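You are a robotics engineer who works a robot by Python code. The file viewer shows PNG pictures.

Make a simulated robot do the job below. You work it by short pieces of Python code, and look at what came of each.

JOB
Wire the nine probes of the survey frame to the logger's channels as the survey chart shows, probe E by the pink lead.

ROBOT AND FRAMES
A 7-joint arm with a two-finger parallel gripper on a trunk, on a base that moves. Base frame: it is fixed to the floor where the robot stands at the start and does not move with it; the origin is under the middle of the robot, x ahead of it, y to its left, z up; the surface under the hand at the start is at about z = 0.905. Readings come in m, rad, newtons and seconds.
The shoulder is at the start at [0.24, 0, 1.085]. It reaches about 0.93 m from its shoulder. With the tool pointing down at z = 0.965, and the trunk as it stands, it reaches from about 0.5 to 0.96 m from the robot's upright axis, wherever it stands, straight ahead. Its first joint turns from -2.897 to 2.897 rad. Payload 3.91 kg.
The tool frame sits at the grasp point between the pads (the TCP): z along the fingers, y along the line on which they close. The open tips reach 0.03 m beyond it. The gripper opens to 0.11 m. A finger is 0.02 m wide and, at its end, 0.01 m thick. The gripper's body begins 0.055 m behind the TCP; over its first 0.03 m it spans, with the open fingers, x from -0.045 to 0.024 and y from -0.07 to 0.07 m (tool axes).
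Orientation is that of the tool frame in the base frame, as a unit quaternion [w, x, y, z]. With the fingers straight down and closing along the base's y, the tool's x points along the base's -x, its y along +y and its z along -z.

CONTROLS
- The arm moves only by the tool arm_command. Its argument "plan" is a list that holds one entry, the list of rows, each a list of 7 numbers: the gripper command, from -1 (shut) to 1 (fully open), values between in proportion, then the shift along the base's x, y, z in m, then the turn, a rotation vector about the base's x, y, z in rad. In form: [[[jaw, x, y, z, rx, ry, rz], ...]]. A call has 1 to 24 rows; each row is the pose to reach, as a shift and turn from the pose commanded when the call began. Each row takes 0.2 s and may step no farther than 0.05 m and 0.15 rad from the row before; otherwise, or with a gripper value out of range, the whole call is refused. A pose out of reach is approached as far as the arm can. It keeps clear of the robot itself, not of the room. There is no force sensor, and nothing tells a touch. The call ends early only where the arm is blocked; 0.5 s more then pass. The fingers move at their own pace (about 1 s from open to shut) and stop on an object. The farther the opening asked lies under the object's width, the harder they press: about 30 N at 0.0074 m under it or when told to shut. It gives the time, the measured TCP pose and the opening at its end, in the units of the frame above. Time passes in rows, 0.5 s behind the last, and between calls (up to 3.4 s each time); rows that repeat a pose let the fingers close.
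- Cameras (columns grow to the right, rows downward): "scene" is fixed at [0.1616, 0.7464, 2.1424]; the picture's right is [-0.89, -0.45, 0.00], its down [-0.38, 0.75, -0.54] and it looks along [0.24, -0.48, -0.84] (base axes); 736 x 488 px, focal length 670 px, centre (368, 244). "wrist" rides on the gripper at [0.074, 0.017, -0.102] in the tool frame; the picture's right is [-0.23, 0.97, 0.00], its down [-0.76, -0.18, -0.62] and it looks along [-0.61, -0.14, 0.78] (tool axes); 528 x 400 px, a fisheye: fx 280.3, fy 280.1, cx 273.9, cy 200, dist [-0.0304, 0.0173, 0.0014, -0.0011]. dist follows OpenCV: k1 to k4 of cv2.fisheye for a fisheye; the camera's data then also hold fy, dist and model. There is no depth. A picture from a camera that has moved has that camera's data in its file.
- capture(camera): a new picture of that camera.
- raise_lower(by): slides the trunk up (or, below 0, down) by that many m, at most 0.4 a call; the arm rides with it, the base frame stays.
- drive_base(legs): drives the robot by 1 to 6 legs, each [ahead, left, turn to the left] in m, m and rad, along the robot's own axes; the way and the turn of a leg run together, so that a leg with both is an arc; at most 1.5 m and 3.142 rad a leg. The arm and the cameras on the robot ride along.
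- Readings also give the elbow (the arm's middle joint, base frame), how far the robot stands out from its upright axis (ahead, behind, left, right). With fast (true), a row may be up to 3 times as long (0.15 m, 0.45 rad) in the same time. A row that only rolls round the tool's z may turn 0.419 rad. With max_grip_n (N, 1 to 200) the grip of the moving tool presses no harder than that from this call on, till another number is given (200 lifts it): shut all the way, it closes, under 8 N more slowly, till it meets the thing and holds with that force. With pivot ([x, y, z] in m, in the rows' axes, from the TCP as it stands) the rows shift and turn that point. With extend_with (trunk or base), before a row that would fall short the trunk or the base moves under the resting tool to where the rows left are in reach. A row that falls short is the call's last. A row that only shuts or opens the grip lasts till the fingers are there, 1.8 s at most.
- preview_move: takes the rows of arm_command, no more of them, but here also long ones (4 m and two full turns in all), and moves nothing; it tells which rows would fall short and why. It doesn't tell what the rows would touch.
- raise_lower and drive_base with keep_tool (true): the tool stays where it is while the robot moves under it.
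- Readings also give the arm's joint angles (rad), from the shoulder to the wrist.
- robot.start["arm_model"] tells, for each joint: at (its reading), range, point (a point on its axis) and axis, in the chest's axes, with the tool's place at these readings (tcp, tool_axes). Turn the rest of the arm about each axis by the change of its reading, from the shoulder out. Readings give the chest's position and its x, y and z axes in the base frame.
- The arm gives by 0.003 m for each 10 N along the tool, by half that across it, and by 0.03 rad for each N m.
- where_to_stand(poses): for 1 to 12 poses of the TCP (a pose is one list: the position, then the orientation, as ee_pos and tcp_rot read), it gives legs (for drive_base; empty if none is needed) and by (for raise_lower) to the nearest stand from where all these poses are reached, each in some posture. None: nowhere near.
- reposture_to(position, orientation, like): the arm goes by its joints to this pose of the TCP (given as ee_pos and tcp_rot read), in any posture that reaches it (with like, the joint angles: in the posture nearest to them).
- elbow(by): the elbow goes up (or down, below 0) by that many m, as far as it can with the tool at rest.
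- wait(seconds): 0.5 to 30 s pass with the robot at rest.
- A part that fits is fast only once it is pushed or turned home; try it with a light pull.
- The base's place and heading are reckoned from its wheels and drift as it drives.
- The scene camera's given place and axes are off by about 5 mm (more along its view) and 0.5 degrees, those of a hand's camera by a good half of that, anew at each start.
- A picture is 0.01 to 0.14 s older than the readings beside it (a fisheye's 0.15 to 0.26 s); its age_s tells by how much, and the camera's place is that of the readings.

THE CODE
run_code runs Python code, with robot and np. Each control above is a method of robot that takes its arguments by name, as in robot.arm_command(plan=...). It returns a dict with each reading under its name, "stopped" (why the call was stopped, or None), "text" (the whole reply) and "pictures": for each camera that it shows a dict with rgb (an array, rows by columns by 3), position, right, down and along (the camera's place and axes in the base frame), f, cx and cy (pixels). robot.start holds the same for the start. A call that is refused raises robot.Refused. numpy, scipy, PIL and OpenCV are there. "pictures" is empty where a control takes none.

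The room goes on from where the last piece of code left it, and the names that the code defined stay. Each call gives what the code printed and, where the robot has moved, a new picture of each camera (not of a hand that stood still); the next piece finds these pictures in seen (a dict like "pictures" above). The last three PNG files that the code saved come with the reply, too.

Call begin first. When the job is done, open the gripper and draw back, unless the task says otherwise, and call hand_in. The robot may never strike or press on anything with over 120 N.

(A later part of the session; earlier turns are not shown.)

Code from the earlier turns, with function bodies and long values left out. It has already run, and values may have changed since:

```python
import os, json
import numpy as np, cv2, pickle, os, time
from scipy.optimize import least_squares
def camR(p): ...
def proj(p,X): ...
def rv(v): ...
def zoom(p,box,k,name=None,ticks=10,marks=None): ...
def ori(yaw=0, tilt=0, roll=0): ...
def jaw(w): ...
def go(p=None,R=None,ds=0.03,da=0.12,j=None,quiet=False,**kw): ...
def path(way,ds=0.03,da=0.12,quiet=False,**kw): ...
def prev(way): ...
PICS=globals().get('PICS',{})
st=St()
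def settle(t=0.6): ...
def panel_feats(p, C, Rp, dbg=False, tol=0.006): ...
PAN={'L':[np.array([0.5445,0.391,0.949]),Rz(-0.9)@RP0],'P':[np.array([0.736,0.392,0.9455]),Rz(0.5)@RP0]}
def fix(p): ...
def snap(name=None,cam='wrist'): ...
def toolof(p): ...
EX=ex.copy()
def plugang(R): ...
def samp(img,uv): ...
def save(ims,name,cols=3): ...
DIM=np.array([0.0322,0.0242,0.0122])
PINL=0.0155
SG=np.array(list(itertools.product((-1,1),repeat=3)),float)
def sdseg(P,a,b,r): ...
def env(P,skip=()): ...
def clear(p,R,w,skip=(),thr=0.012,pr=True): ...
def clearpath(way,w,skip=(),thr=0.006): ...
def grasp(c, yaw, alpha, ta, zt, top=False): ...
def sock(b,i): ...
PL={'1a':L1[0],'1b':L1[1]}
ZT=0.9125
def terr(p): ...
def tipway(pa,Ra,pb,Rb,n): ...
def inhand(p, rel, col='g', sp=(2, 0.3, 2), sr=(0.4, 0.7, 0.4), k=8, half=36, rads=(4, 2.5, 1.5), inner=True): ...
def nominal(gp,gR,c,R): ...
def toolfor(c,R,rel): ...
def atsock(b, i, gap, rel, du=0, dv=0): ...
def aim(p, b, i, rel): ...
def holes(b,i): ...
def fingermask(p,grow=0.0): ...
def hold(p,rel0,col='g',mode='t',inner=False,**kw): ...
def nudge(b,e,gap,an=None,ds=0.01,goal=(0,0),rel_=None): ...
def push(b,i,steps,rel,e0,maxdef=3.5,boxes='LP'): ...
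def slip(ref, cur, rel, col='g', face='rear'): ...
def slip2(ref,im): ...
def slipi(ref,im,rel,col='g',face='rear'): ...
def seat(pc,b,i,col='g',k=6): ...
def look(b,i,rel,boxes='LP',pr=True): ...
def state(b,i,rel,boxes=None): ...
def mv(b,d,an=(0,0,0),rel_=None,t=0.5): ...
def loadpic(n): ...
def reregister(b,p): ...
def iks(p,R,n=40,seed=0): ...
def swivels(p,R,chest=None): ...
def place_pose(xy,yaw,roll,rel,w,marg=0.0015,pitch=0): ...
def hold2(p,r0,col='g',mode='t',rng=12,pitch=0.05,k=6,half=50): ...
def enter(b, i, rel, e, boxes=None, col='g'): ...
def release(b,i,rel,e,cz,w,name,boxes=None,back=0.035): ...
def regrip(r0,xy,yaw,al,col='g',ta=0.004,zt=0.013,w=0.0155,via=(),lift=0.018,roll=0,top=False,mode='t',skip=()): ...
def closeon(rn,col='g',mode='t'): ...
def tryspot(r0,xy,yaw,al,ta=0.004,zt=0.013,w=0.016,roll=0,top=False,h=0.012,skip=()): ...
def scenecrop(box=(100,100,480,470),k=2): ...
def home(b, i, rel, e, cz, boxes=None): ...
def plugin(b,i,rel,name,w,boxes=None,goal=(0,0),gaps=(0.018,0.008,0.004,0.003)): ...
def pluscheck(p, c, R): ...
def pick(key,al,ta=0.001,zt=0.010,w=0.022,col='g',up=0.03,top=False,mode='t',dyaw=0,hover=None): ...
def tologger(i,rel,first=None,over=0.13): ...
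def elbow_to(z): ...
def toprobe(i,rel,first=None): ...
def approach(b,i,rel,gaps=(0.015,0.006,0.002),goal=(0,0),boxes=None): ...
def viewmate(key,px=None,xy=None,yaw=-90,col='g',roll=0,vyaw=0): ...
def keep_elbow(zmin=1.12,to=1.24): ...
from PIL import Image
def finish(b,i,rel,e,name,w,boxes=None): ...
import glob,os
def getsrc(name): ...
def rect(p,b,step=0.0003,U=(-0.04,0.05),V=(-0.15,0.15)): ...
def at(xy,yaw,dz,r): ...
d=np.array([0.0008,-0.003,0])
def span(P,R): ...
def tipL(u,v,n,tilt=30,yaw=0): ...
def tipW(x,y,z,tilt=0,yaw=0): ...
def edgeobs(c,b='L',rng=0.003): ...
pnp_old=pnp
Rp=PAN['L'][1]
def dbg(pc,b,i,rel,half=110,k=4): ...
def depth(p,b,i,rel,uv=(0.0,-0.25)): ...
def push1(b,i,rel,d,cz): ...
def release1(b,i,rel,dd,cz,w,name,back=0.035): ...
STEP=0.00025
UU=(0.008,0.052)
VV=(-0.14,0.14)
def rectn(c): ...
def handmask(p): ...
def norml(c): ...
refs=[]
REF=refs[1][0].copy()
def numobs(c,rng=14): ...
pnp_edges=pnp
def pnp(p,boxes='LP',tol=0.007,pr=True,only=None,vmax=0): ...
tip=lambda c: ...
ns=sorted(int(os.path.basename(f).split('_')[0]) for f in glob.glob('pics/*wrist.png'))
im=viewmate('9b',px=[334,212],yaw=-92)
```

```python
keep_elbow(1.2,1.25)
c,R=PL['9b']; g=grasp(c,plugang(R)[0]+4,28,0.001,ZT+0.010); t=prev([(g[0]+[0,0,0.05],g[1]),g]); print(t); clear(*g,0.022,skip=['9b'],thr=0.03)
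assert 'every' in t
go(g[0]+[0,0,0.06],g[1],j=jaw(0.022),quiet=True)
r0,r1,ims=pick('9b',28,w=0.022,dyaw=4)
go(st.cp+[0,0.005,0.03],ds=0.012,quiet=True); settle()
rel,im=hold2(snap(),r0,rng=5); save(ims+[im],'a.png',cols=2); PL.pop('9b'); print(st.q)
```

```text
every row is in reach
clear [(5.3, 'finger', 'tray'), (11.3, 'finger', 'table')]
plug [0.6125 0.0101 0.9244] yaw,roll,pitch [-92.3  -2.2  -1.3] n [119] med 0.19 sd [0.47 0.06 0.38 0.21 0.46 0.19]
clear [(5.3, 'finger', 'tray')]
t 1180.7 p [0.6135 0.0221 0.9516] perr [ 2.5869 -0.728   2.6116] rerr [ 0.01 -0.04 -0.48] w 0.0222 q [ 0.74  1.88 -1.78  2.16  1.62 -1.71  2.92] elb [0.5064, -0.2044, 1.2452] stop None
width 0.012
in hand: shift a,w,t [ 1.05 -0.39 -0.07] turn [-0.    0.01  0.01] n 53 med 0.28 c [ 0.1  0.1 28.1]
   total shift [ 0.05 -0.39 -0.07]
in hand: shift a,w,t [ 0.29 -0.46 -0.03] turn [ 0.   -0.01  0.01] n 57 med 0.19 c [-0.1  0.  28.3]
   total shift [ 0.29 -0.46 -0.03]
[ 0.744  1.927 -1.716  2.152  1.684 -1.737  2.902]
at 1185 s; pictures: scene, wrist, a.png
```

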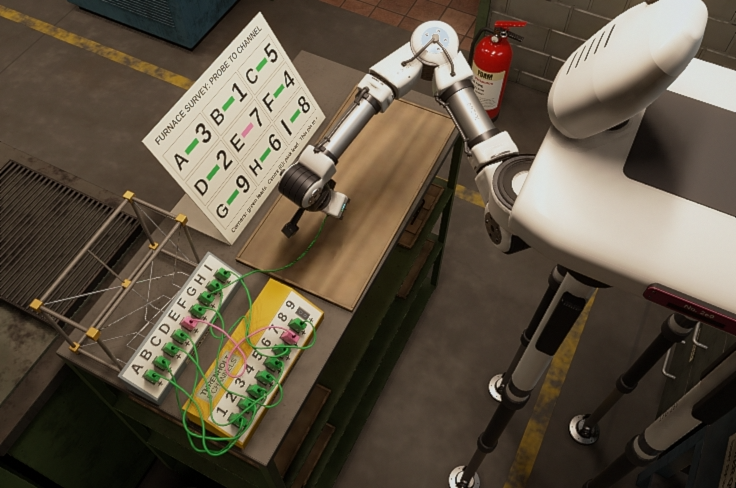

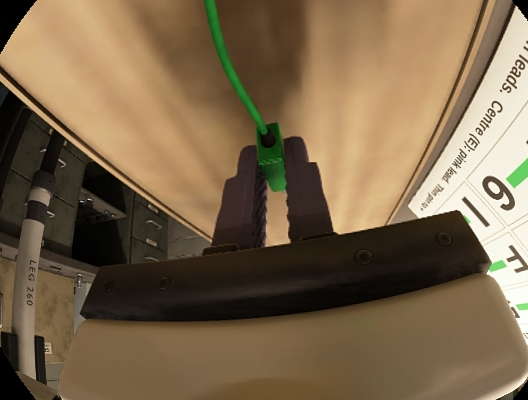

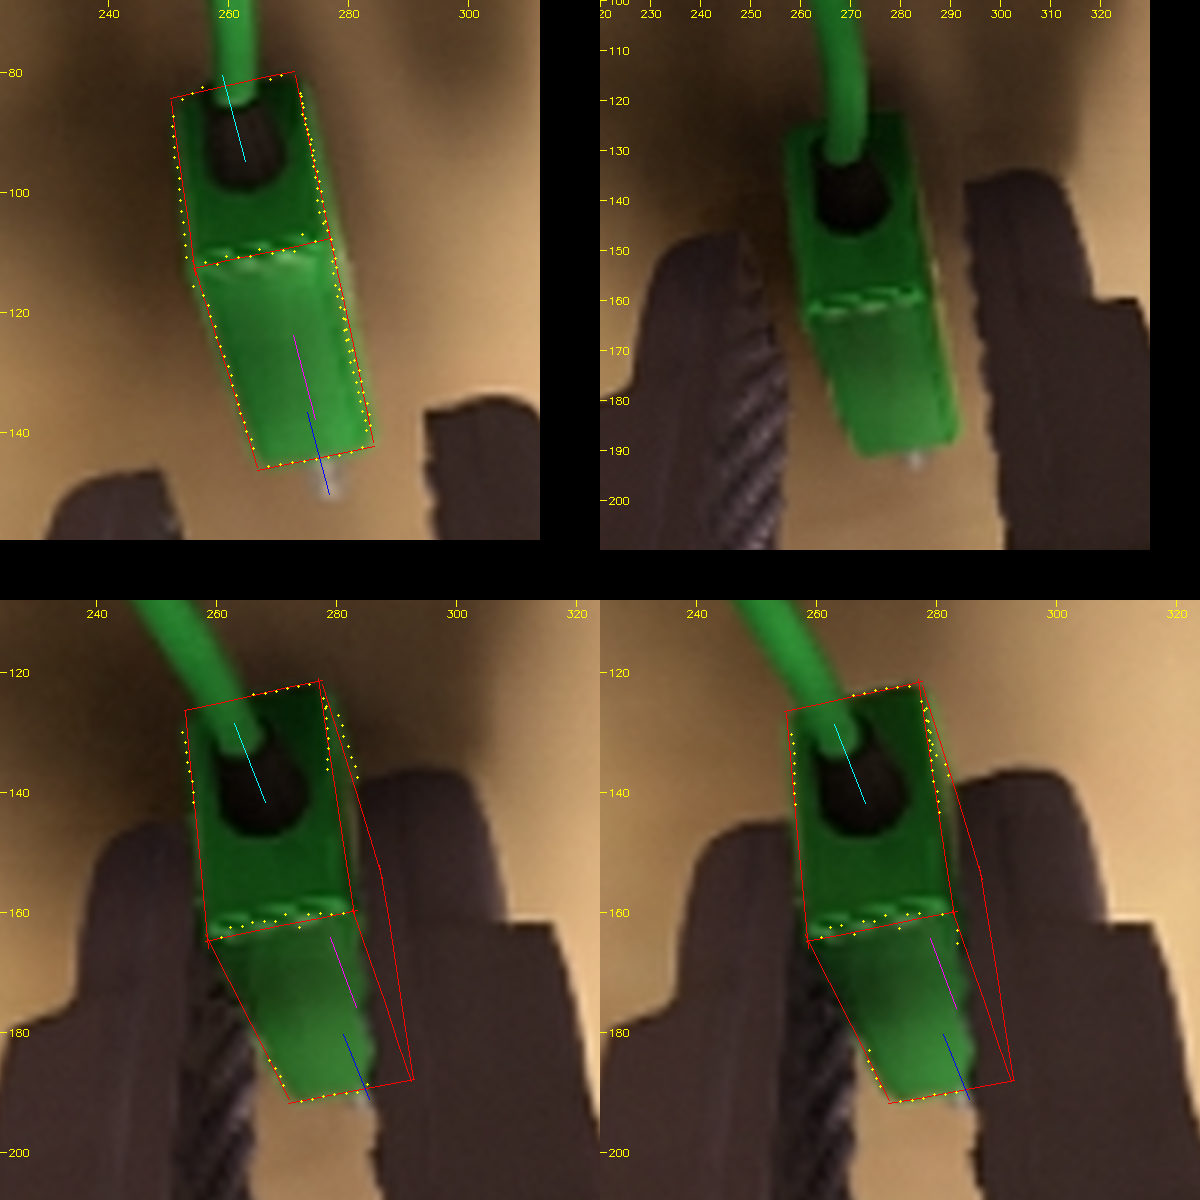

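```python
SH,RH=sock('P',6); endH=SH-RH[:,0]*0.042
pre=atsock('L',8,0.05,rel)
way=[([0.61,0.10,1.10],ori(-80,10)),([0.60,0.22,1.20],ori(-65,0)),([0.58,0.40,1.20],ori(-60,-5)),([0.57,0.55,1.12],ori(-55,-10)),([0.555,0.39,1.095],ori(-25,-22)),(pre[0]+[0.015,0.03,0.025],pre[1]),pre]
print([round(float(span(*w_)),3) for w_ in way]); t=prev(way+[atsock('L',8,-0.025,rel)]); print(t); clearpath(way,0.012); clear(*atsock('L',8,-PINL,rel),0.0165,thr=0.01)
assert 'every' in t
path(way,ds=0.02); keep_elbow(1.2,1.24); settle(); pc,e,an=look('L',8,rel,'L')
s=robot.capture(camera='scene')['pictures']['scene']; Image.fromarray(zoom(s,(180,230,350,400),5)).save('a.png')
```

```text
[0.251, 0.246, 0.262, 0.313, 0.22, 0.225, 0.238]
every row is in reach
path clear {}
clear [(5.6, 'finger', 'ch8'), (6.6, 'finger', 'logger')]
t 1196.4 p [0.5191 0.2642 1.0466] perr [ 1.909  -1.7242 -0.3559] rerr [-0.27 -0.13 -0.12] w 0.012 q [ 0.34  1.59 -1.37  1.86  2.21 -1.75  1.65] elb [0.5773, -0.0859, 1.1508] stop None
elbow [0.5629, -0.0899, 1.236] None q [ 0.36  1.84 -1.56  1.86  2.38 -1.56  1.48]
pnp n 3 numerals [2, 3, 4] edges 6 med 0.04 max 0.04 corr [ 0.06 -0.53 -0.49 -0.02  0.    0.03] sd [0.48 0.86 1.17]
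pins at u,v,n [ 1.74 -2.55 49.86] turn [-0.36 -0.07  0.16]
at 1198 s; pictures: scene, wrist, a.png
```

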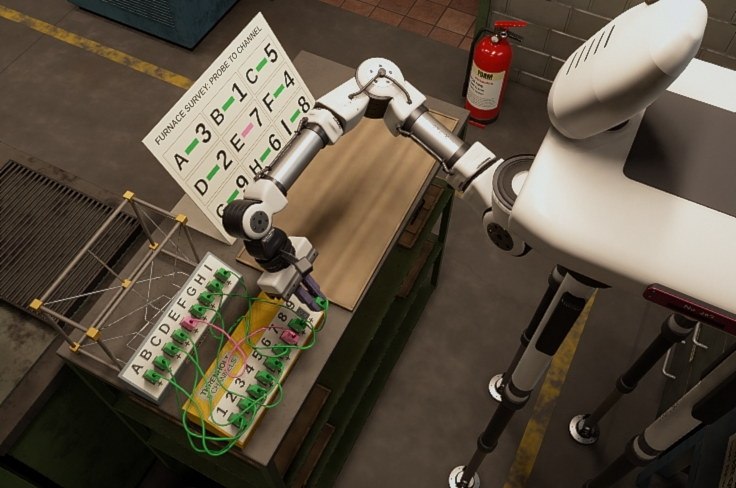

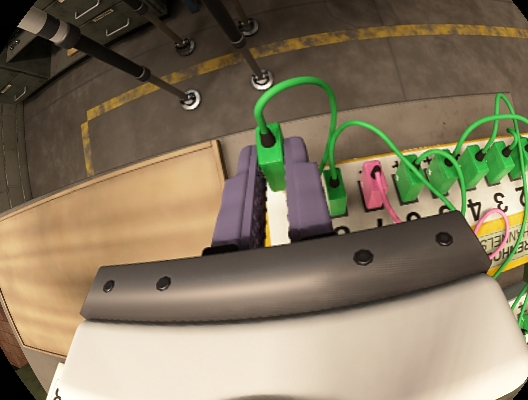

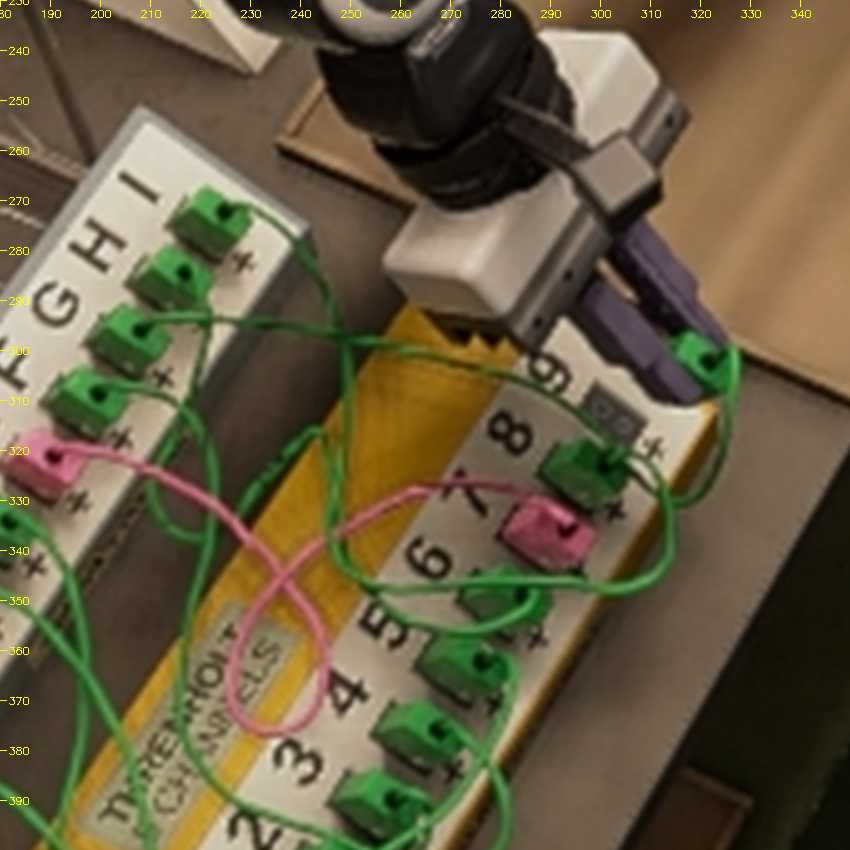

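```python
for k,g in enumerate((0.025,0.014,0.008,0.004)):
    gn=1.0 if k==0 else 0.6; goal=(-0.1,-0.25); ee=np.array([goal[0]+(e[0]-goal[0])*gn,goal[1]+(e[1]-goal[1])*gn,e[2]])
    nudge('L',ee,g,an if k==0 else None,goal=goal,rel_=rel,ds=0.008); pc,e,an=look('L',8,rel,'L')
Image.fromarray(dbg(pc,'L',8,rel,half=90,k=5)).save('a.png')
s=robot.capture(camera='scene')['pictures']['scene']; Image.fromarray(zoom(s,(255,275,345,365),9)).save('b.png')
```

```text
pnp n 4 numerals [3, 4, 5] edges 6 med 0.19 max 0.65 corr [-1.45 -0.16 -0.1   0.04  0.05 -0.18] sd [0.41 0.48 0.82]
pins at u,v,n [-0.1   1.03 25.06] turn [ 0.04  0.14 -0.19]
pnp n 4 numerals [3, 4, 5, 6] edges 6 med 0.05 max 0.06 corr [-0.83 -0.41  0.46  0.01  0.01  0.01] sd [0.34 0.4  0.77]
pins at u,v,n [ 0.76 -0.84 15.75] turn [ 0.02  0.15 -0.01]
pnp n 5 numerals [3, 4, 5, 6, 7] edges 6 med 0.05 max 0.1 corr [-0.4  -1.34  0.26 -0.02  0.04 -0.  ] sd [0.29 0.25 0.63]
pins at u,v,n [ 0.14 -0.35  7.54] turn [ 0.02  0.19 -0.  ]
pnp n 5 numerals [3, 4, 5, 6, 7] edges 6 med 0.06 max 0.21 corr [-0.3  -1.65 -0.08 -0.08  0.06  0.05] sd [0.29 0.25 0.64]
pins at u,v,n [ 0.34 -0.6   4.47] turn [ 0.05  0.13 -0.05]
at 1204 s; pictures: scene, wrist, a.png, b.png
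```

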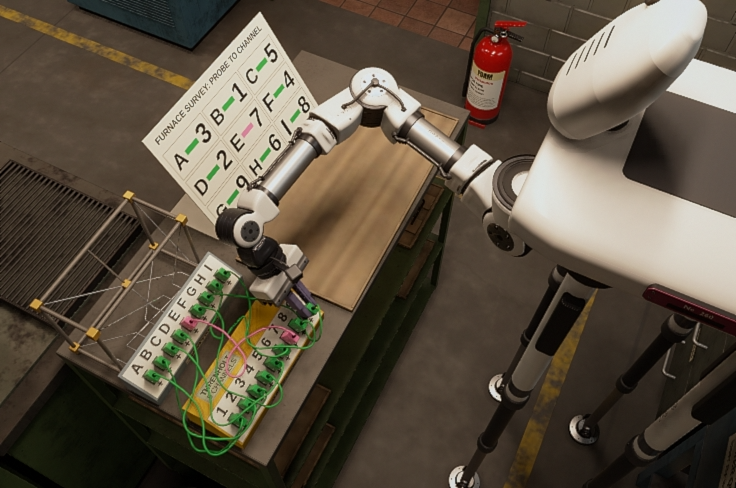

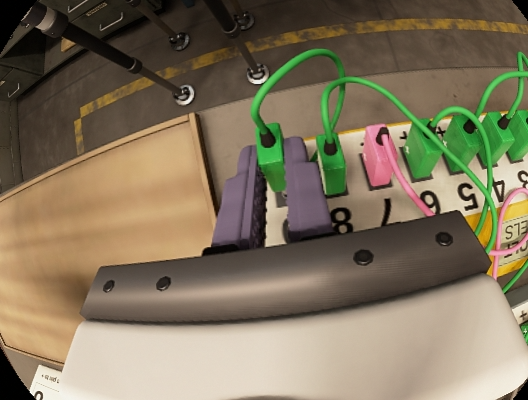

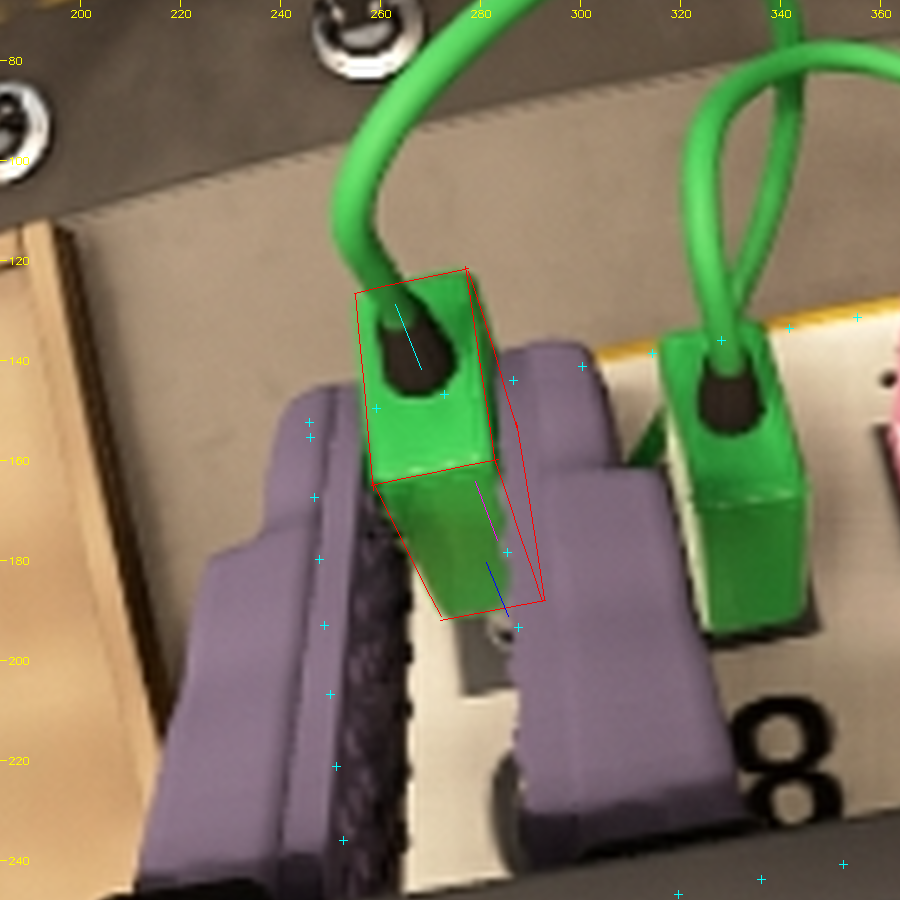

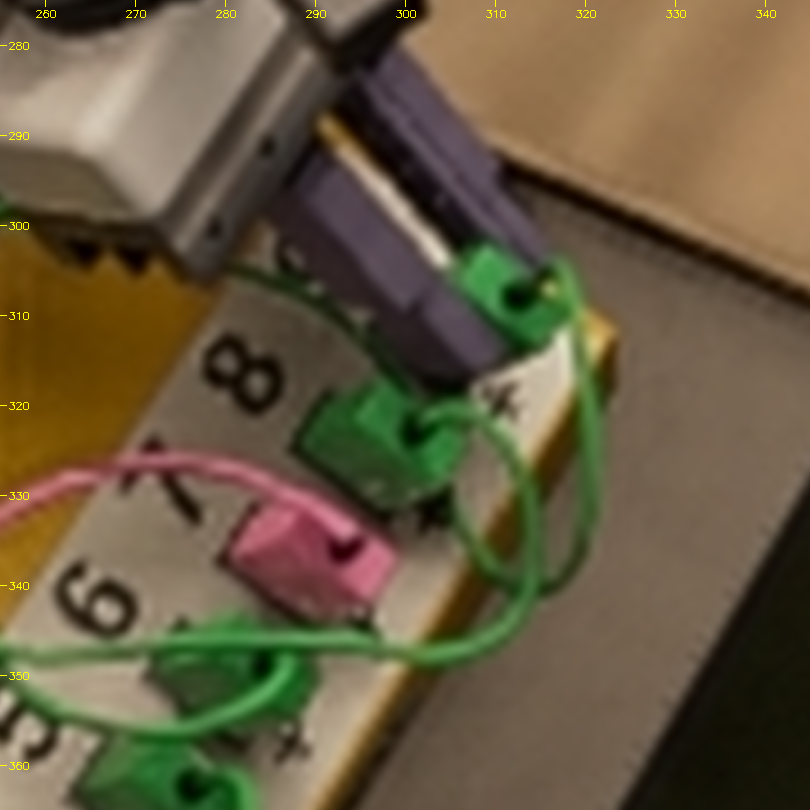

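```python
nudge('L',e,0.0022,None,goal=(0.0,-0.35),rel_=rel,ds=0.008); pc,e,an=look('L',8,rel,'L')
if abs(e[0])<0.9 and abs(e[1]+0.2)<0.8:
    ok,ims=finish('L',8,rel,e,'ch9',0.0165); print(ok); save(ims,'a.png')
```

```text
pnp n 4 numerals [4, 5, 6, 7] edges 7 med 0.05 max 0.14 corr [-1.31 -2.07 -0.98 -0.07  0.06  0.03] sd [0.29 0.27 0.63]
pins at u,v,n [-0.28 -0.19  1.6 ] turn [0.02 0.23 0.01]
cmd -0.9 at [ 0.04 -0.4  -1.48] turn [ 0.01  0.21 -0.01] lag -0.55 w 0.0119 meas n -0.4
cmd -3.5 at [-0.26 -0.27 -3.33] turn [-0.02  0.21  0.04] lag 0.14 w 0.0119 meas n 1.3
cmd -6.0 at [-0.04 -0.3  -4.8 ] turn [-0.08  0.34  0.1 ] lag 1.20 w 0.0119 meas n 1.0
cmd -8.5 at [ 0.02 -0.3  -8.05] turn [-0.07  0.4   0.17] lag 0.45 w 0.0119 meas n 1.1
cmd -11.0 at [ 0.02 -0.35 -9.32] turn [0.   0.46 0.15] lag 1.68 w 0.0119 meas n 1.9
cmd -13.5 at [ -0.11  -0.31 -10.49] turn [0.08 0.58 0.12] lag 3.01 w 0.0119 meas n 4.4
cmd -16.0 at [ -0.29  -0.21 -13.74] turn [0.02 0.6  0.08] lag 2.26 w 0.0119 meas n 2.9
cmd -18.5 at [ -0.23  -0.28 -14.83] turn [-0.03  0.53  0.08] lag 3.67 w 0.0119 meas n 4.8
cmd -21.0 at [ -0.32  -0.23 -15.02] turn [0.1  0.74 0.04] lag 5.98 w 0.0119 meas n 7.2
cmd -23.0 at [ -0.28  -0.18 -14.89] turn [0.04 0.85 0.13] lag 8.11 w 0.0119 meas n 9.2
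cmd -13.6 at [ -0.25  -0.15 -14.96] turn [-0.04  0.29  0.02] lag -1.37 w 0.0119 meas n 0.0
cmd -14.9 at [ -0.26  -0.16 -14.98] turn [-0.01  0.26  0.01] lag -0.09 w 0.0119 meas n 1.3
open 0.0169
pnp n 7 numerals [2, 3, 4, 5, 6, 7, 9] edges 19 med 0.05 max 0.14 corr [ 0.32 -1.48 -0.89 -0.01  0.05  0.06] sd [0.27 0.24 0.43]
seat L 8 out by mm 0.53 n 92
True
at 1223 s; pictures: scene, wrist, a.png
```

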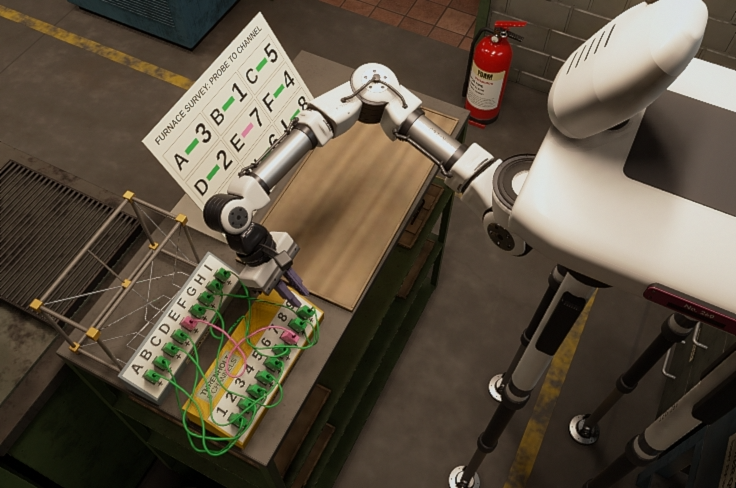

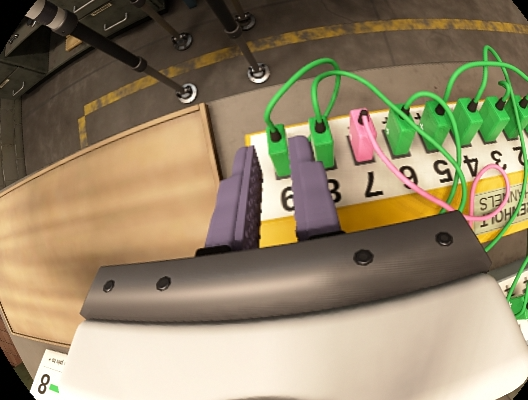

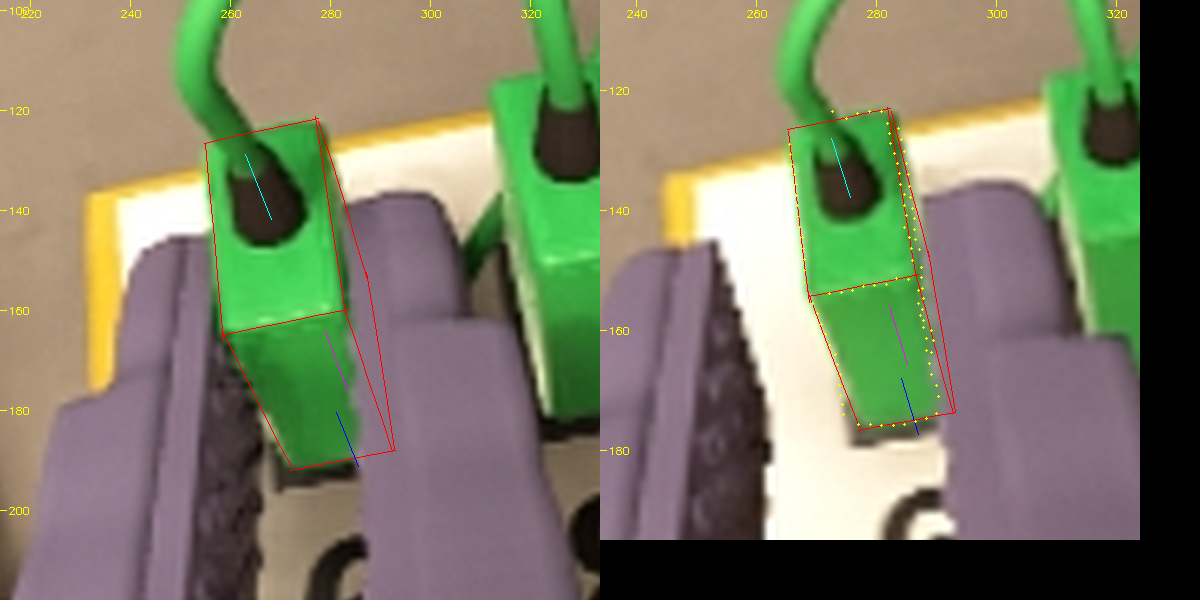

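```python
go(st.cp-st.cR[:,2]*0.025+[0,0,0.04],ds=0.015,quiet=True)
V={}
def row(pc,b,idx,k=6,marg=14,outline=True):
    pts=[]
    for i in idx:
        S,Rs=sock(b,i); pts.append(proj(pc,S-Rs[:,0]*DIM[0]/2+(SG*DIM/2)@Rs.T))
    A=np.vstack(pts); x0,y0=np.floor(A.min(0)-marg).astype(int); x1,y1=np.ceil(A.max(0)+marg).astype(int)
    x0,y0=max(x0,0),max(y0,0); x1,y1=min(x1,528),min(y1,400)
    im=cv2.resize(pc['rgb'][y0:y1,x0:x1],None,fx=k,fy=k,interpolation=cv2.INTER_CUBIC).copy()
    if outline:
        for P in pts:
            for q in P: cv2.circle(im,tuple(np.round((q-[x0,y0]+0.5)*k).astype(int)),2,(255,0,0),-1)
    return im
for nm,y in (('p1',0.31),('p2',0.44)):
    tgt=(np.array([0.70,y,1.085]),ori(0,-32)); print(prev([tgt])); clearpath([tgt],0.11,thr=0.03)
    go(*tgt,j=jaw(0.11),quiet=True); settle(); V[nm]=pnp(snap(nm),'P')
Image.fromarray(row(V['p1'],'P',range(4,9))).save('a.png'); Image.fromarray(row(V['p2'],'P',range(0,5))).save('b.png')
```

```text
every row is in reach
path clear {('body', 'frame'): 24.5}
pnp: too few marks 1
would fall short: row 1 (row 1: joint 5, 6 at its end (1 is at the shoulder); short by 0.034 m and 0.0 rad; no clear posture reaches the last pose from here; it does with the base 0.1 m ahead and 0.0 to the left; it does with the tool turned by [0.436, 0.0, -0.279] rad about the base axes; with extend_with the robot looks for a place from which the rows are in reach)
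path clear {('body', 'frame'): 24.5}
Traceback (most recent call last):
  File "code205", line 16, in <module>
    go(*tgt,j=jaw(0.11),quiet=True); settle(); V[nm]=pnp(snap(nm),'P')
    ~~^^^^^^^^^^^^^^^^^^^^^^^^^^^^^
RuntimeError: PREVIEW: would fall short: row 4, 5 (row 4: joint 6 at its end (1 is at the shoulder); short by 0.008 m and 0.0 rad; no clear posture reaches the last pose from here; it does with the base 0.1 m ahead and 0.0 to the left; it does with the tool turned by [0.436, 0.0, -0.279] rad about the base axes; with extend_with the robot looks for a place from which the rows are in reach)
at 1226 s; pictures: scene, wrist
```

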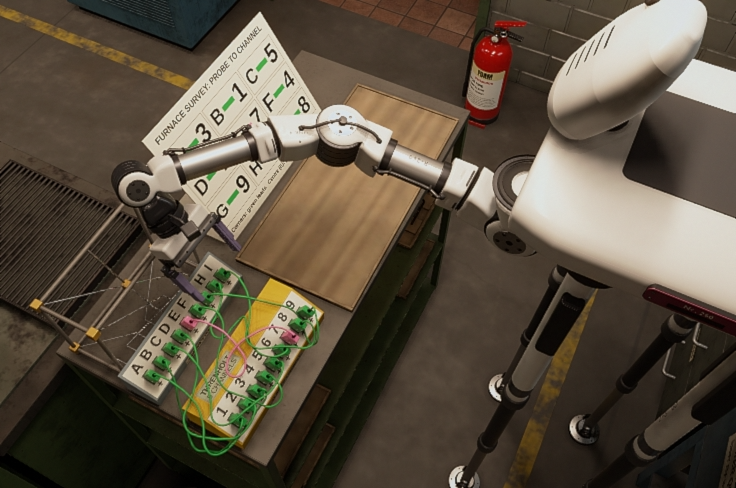

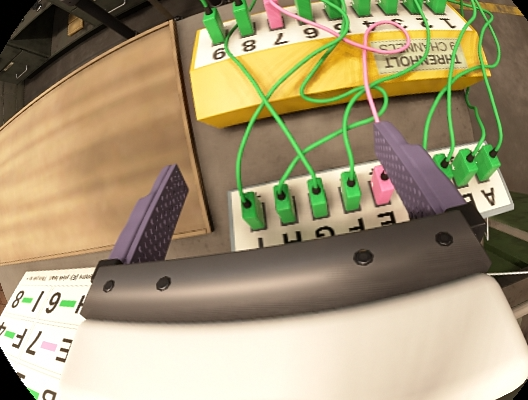

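```python
V['p1']=pnp_old(PICS['p1'],'LP')
Image.fromarray(zoom(V['p1'],(228,160,408,250),10)).save('a.png')
for tgt in ((np.array([0.69,0.44,1.075]),ori(-25,-22)),(np.array([0.69,0.44,1.075]),ori(0,-20)),(np.array([0.69,0.44,1.075]),ori(25,-25)),(np.array([0.69,0.44,1.075]),ori(0,-12))):
    t=prev([tgt]); print(t[:60]); 
    if 'every' in t and not clearpath([tgt],0.11,thr=0.012): break
go(*tgt,quiet=True); settle(); V['p2']=pnp_old(snap('p2'),'LP')
Image.fromarray(row(V['p2'],'P',range(0,5),k=8,outline=False)).save('b.png')
```

```text
pnp n 4 med 0.15 max 0.21 corr [-0.84 -1.62  0.06 -0.01  0.05  0.01] sd [0.64 0.57 0.67]
every row is in reach
path clear {}
pnp n 7 med 0.17 max 0.37 corr [-0.51 -0.89  0.3   0.04 -0.07  0.03] sd [0.49 0.38 0.41]
at 1228 s; pictures: scene, wrist, a.png, b.png
```

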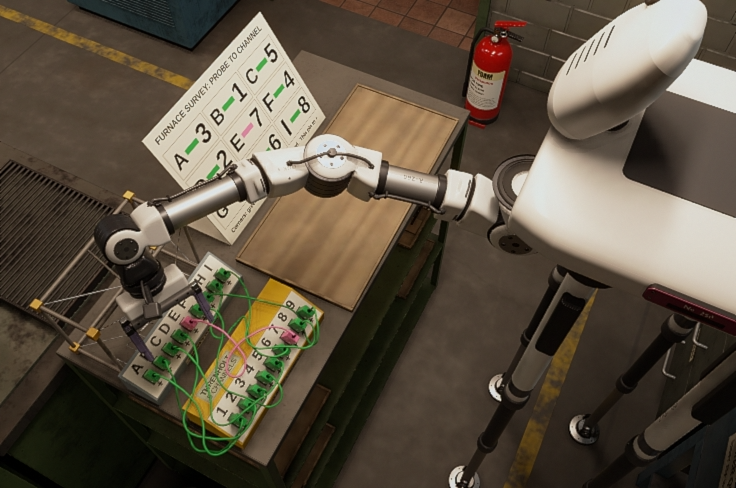

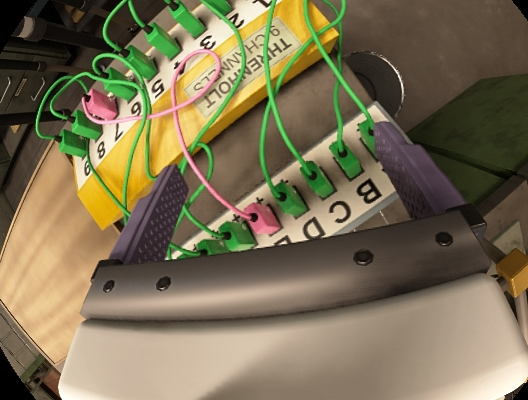

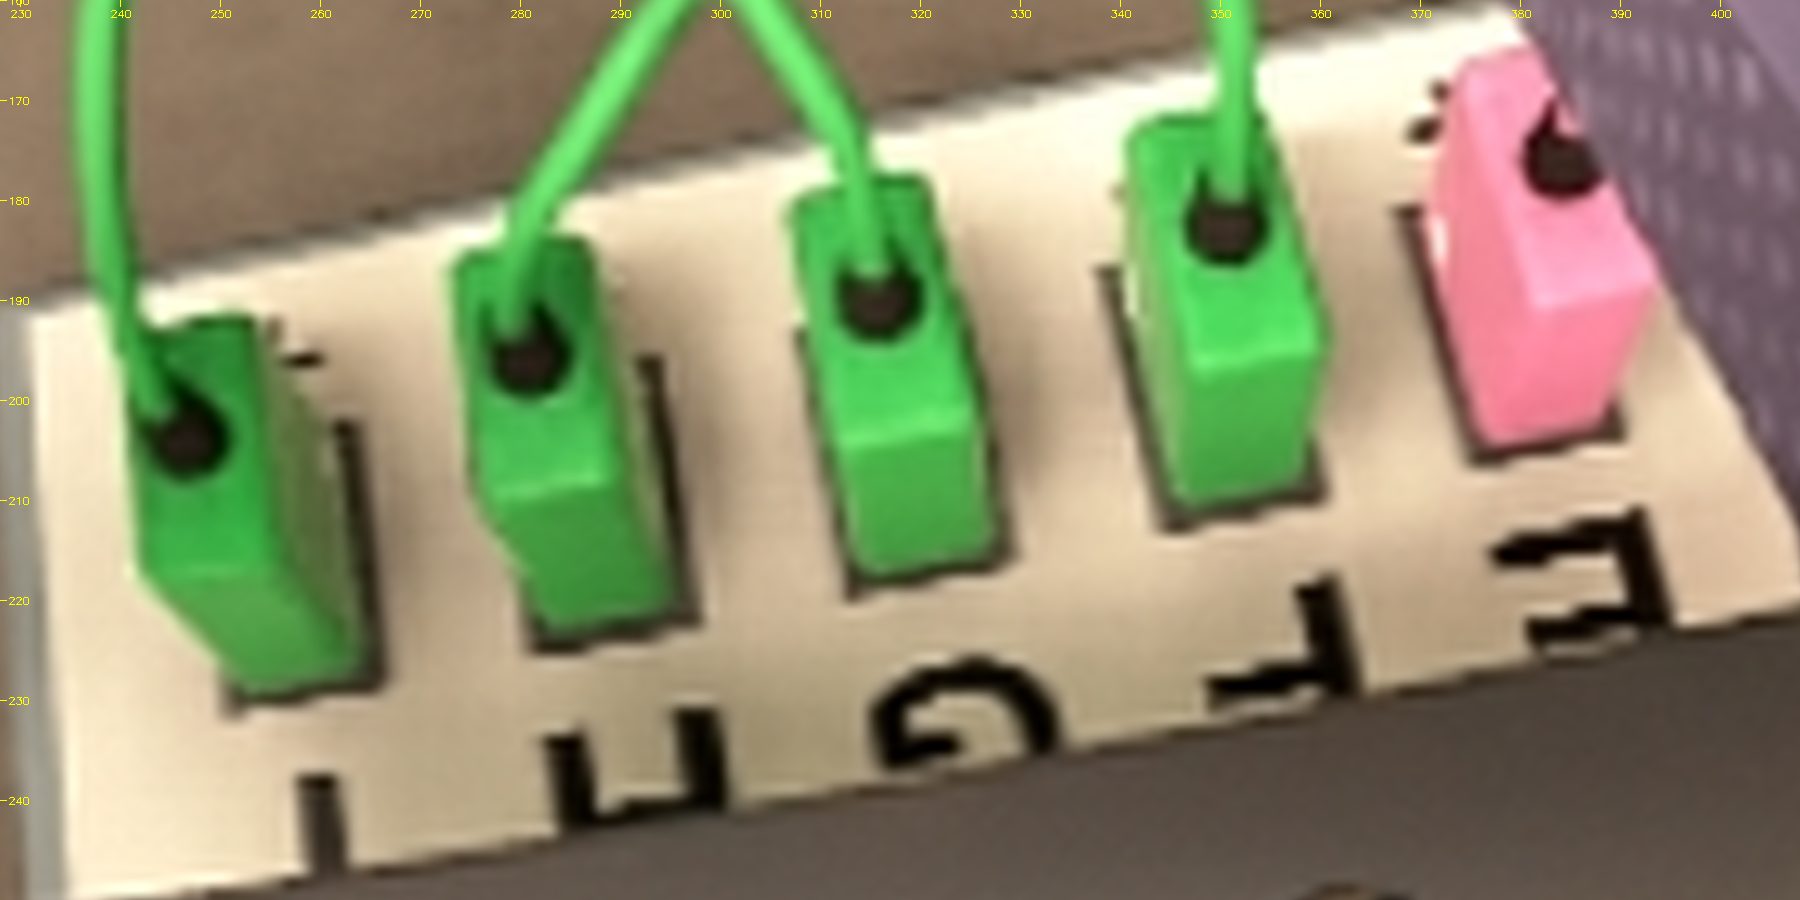

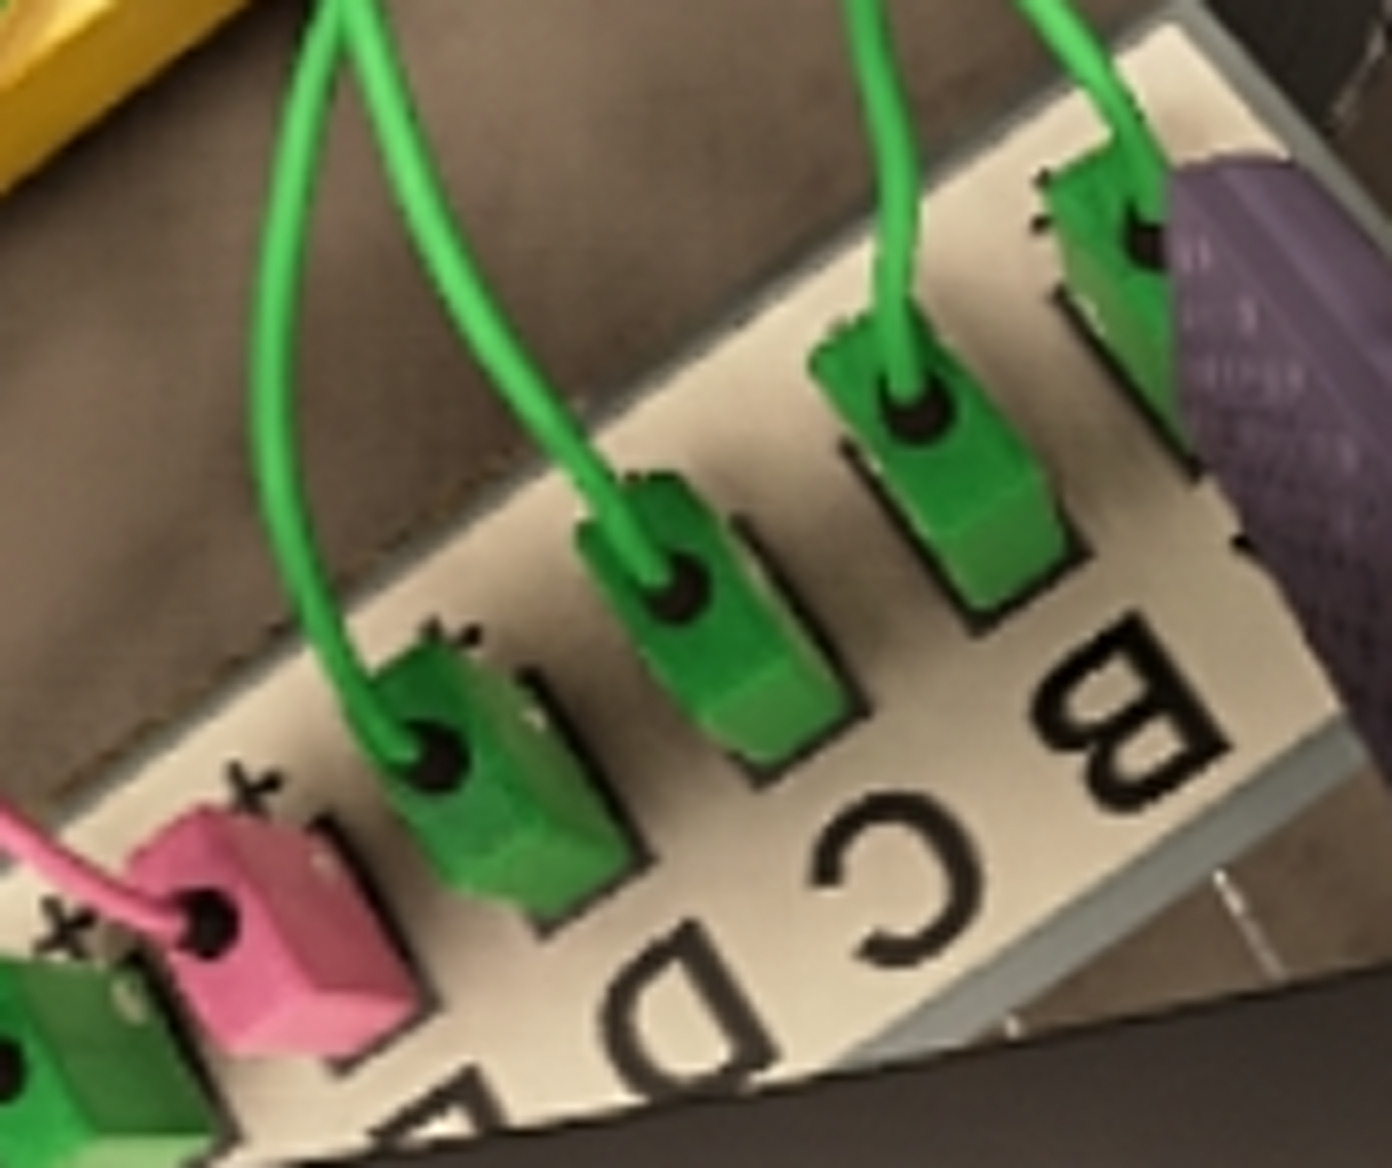

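```python
way=[([0.63,0.42,1.11],ori(0,0)),([0.60,0.43,1.11],ori(90,0))]; print(prev(way)); path(way,ds=0.03,da=0.14,quiet=True)
tgt=(np.array([0.575,0.45,1.075]),ori(180,0)); print(prev([([0.58,0.44,1.10],ori(170,0)),tgt])); clearpath([tgt],0.11,thr=0.03)
path([([0.58,0.44,1.10],ori(170,0)),tgt],da=0.14,quiet=True); settle(); V['l1']=pnp_old(snap('l1'),'L')
go([0.575,0.33,1.075],quiet=True); settle(); V['l2']=pnp_old(snap('l2'),'L')
Image.fromarray(row(V['l1'],'L',range(0,5),k=9,outline=False)).save('a.png'); Image.fromarray(row(V['l2'],'L',range(4,9),k=9,outline=False)).save('b.png')
```

```text
every row is in reach
every row is in reach
path clear {}
pnp n 2 med 0.04 max 0.05 corr [-0.63 -2.48 -0.35 -0.02  0.01  0.03] sd [0.5  0.58 0.61]
pnp n 3 med 0.3 max 0.67 corr [ 0.54 -2.13  0.73 -0.08 -0.01 -0.05] sd [0.55 0.51 0.81]
at 1237 s; pictures: scene, wrist, a.png, b.png
```

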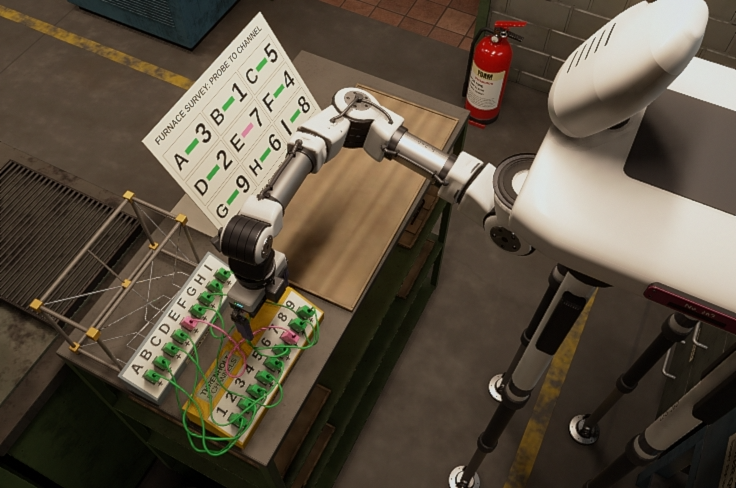

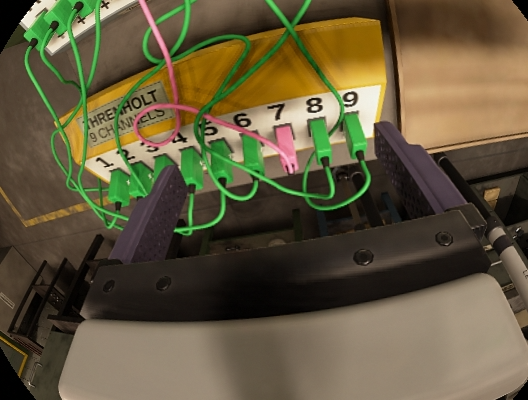

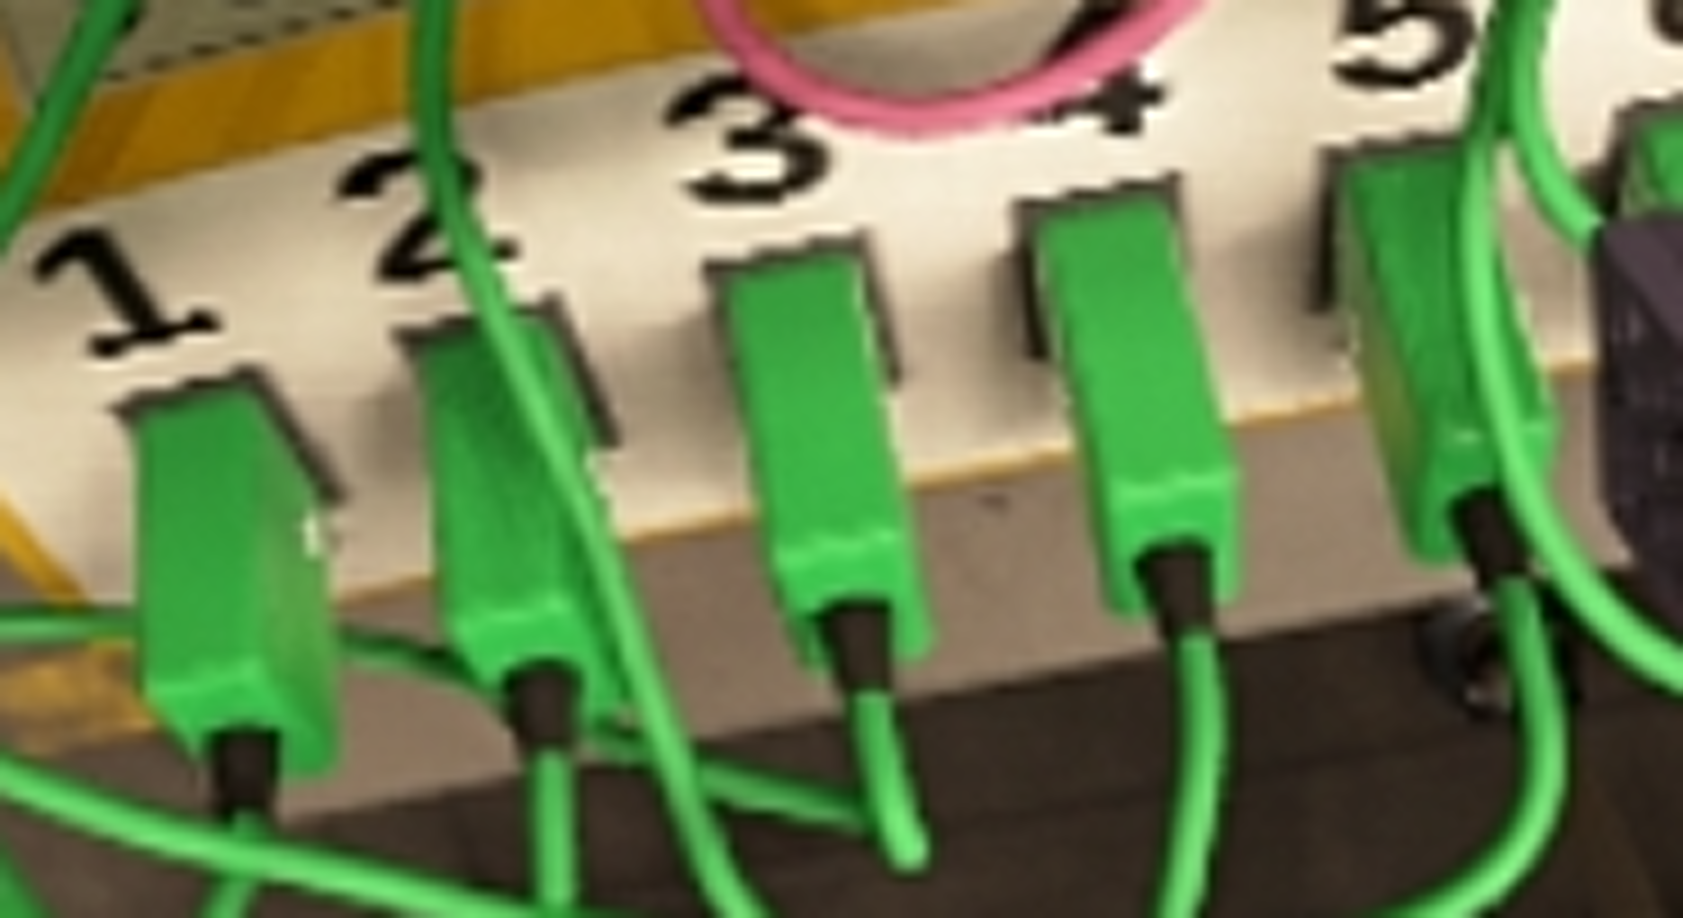

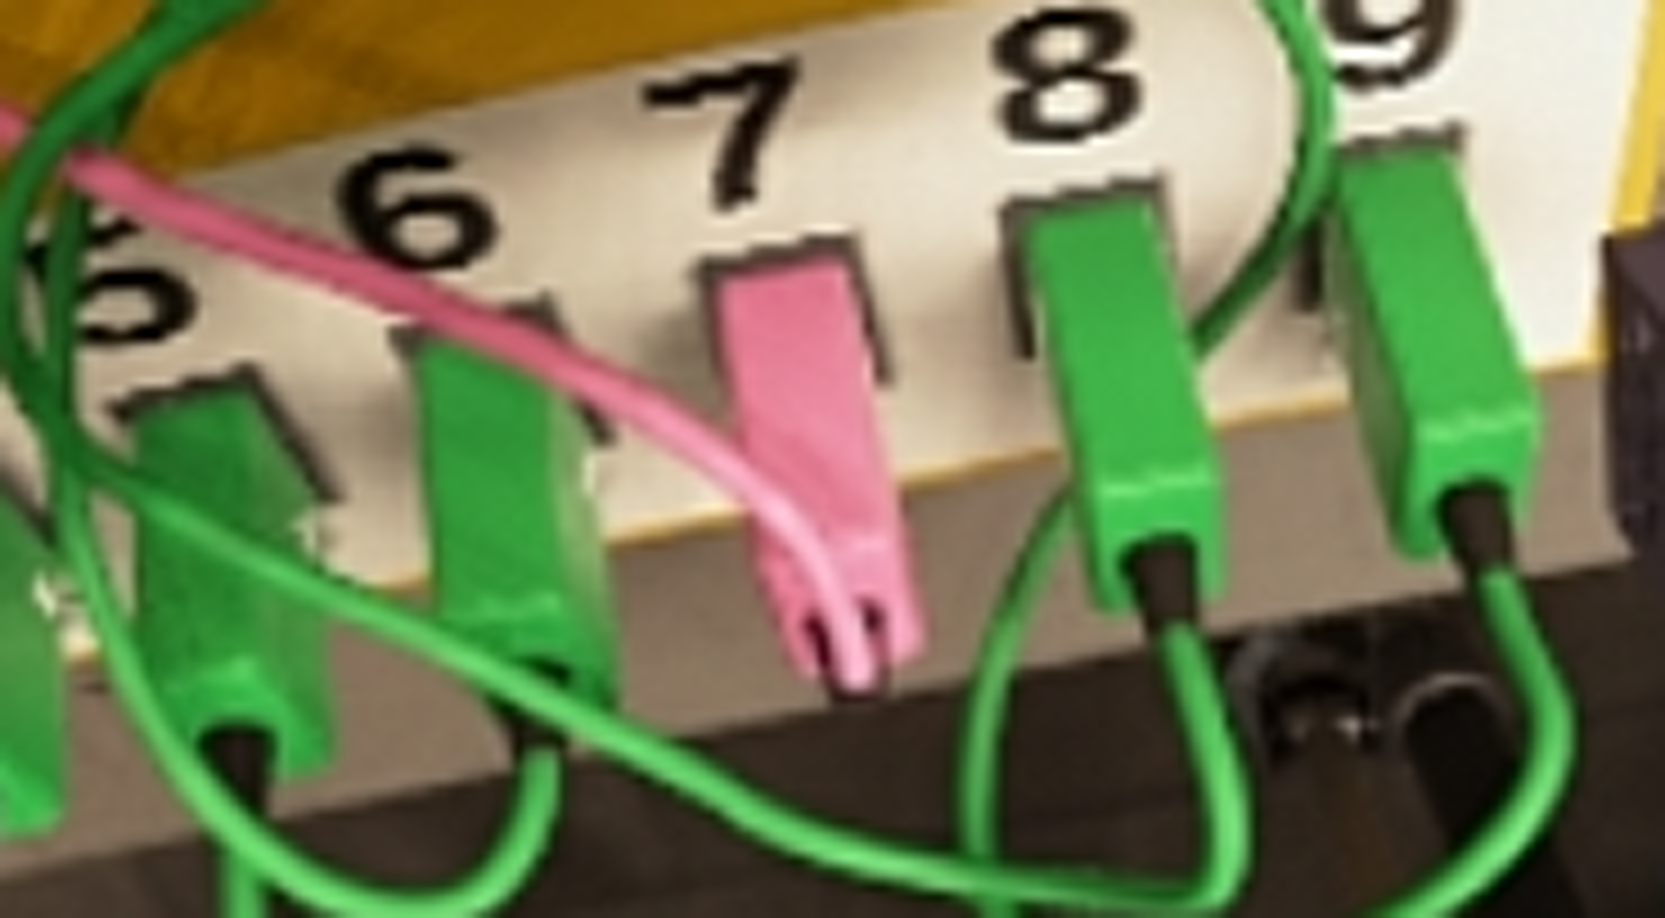

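```python
way=[([0.59,0.25,1.10],ori(130,0)),([0.66,0.19,1.07],ori(80,10)),([0.695,0.205,1.025],ori(80,25))]
print(prev(way)); cl=clearpath(way,0.11,thr=0.03)
if min(cl.values(),default=99)>12:
    path(way,ds=0.02,quiet=True); settle(); V['p3']=pnp_old(snap('p3'),'LP')
    Image.fromarray(row(V['p3'],'P',range(0,9),k=9,outline=True)).save('a.png')
```

```text
every row is in reach
path clear {('finger', 'logger'): 22.8}
pnp n 7 med 0.13 max 0.31 corr [-1.8  -0.49  0.61 -0.13  0.    0.09] sd [0.49 0.42 0.41]
at 1242 s; pictures: scene, wrist, a.png
```

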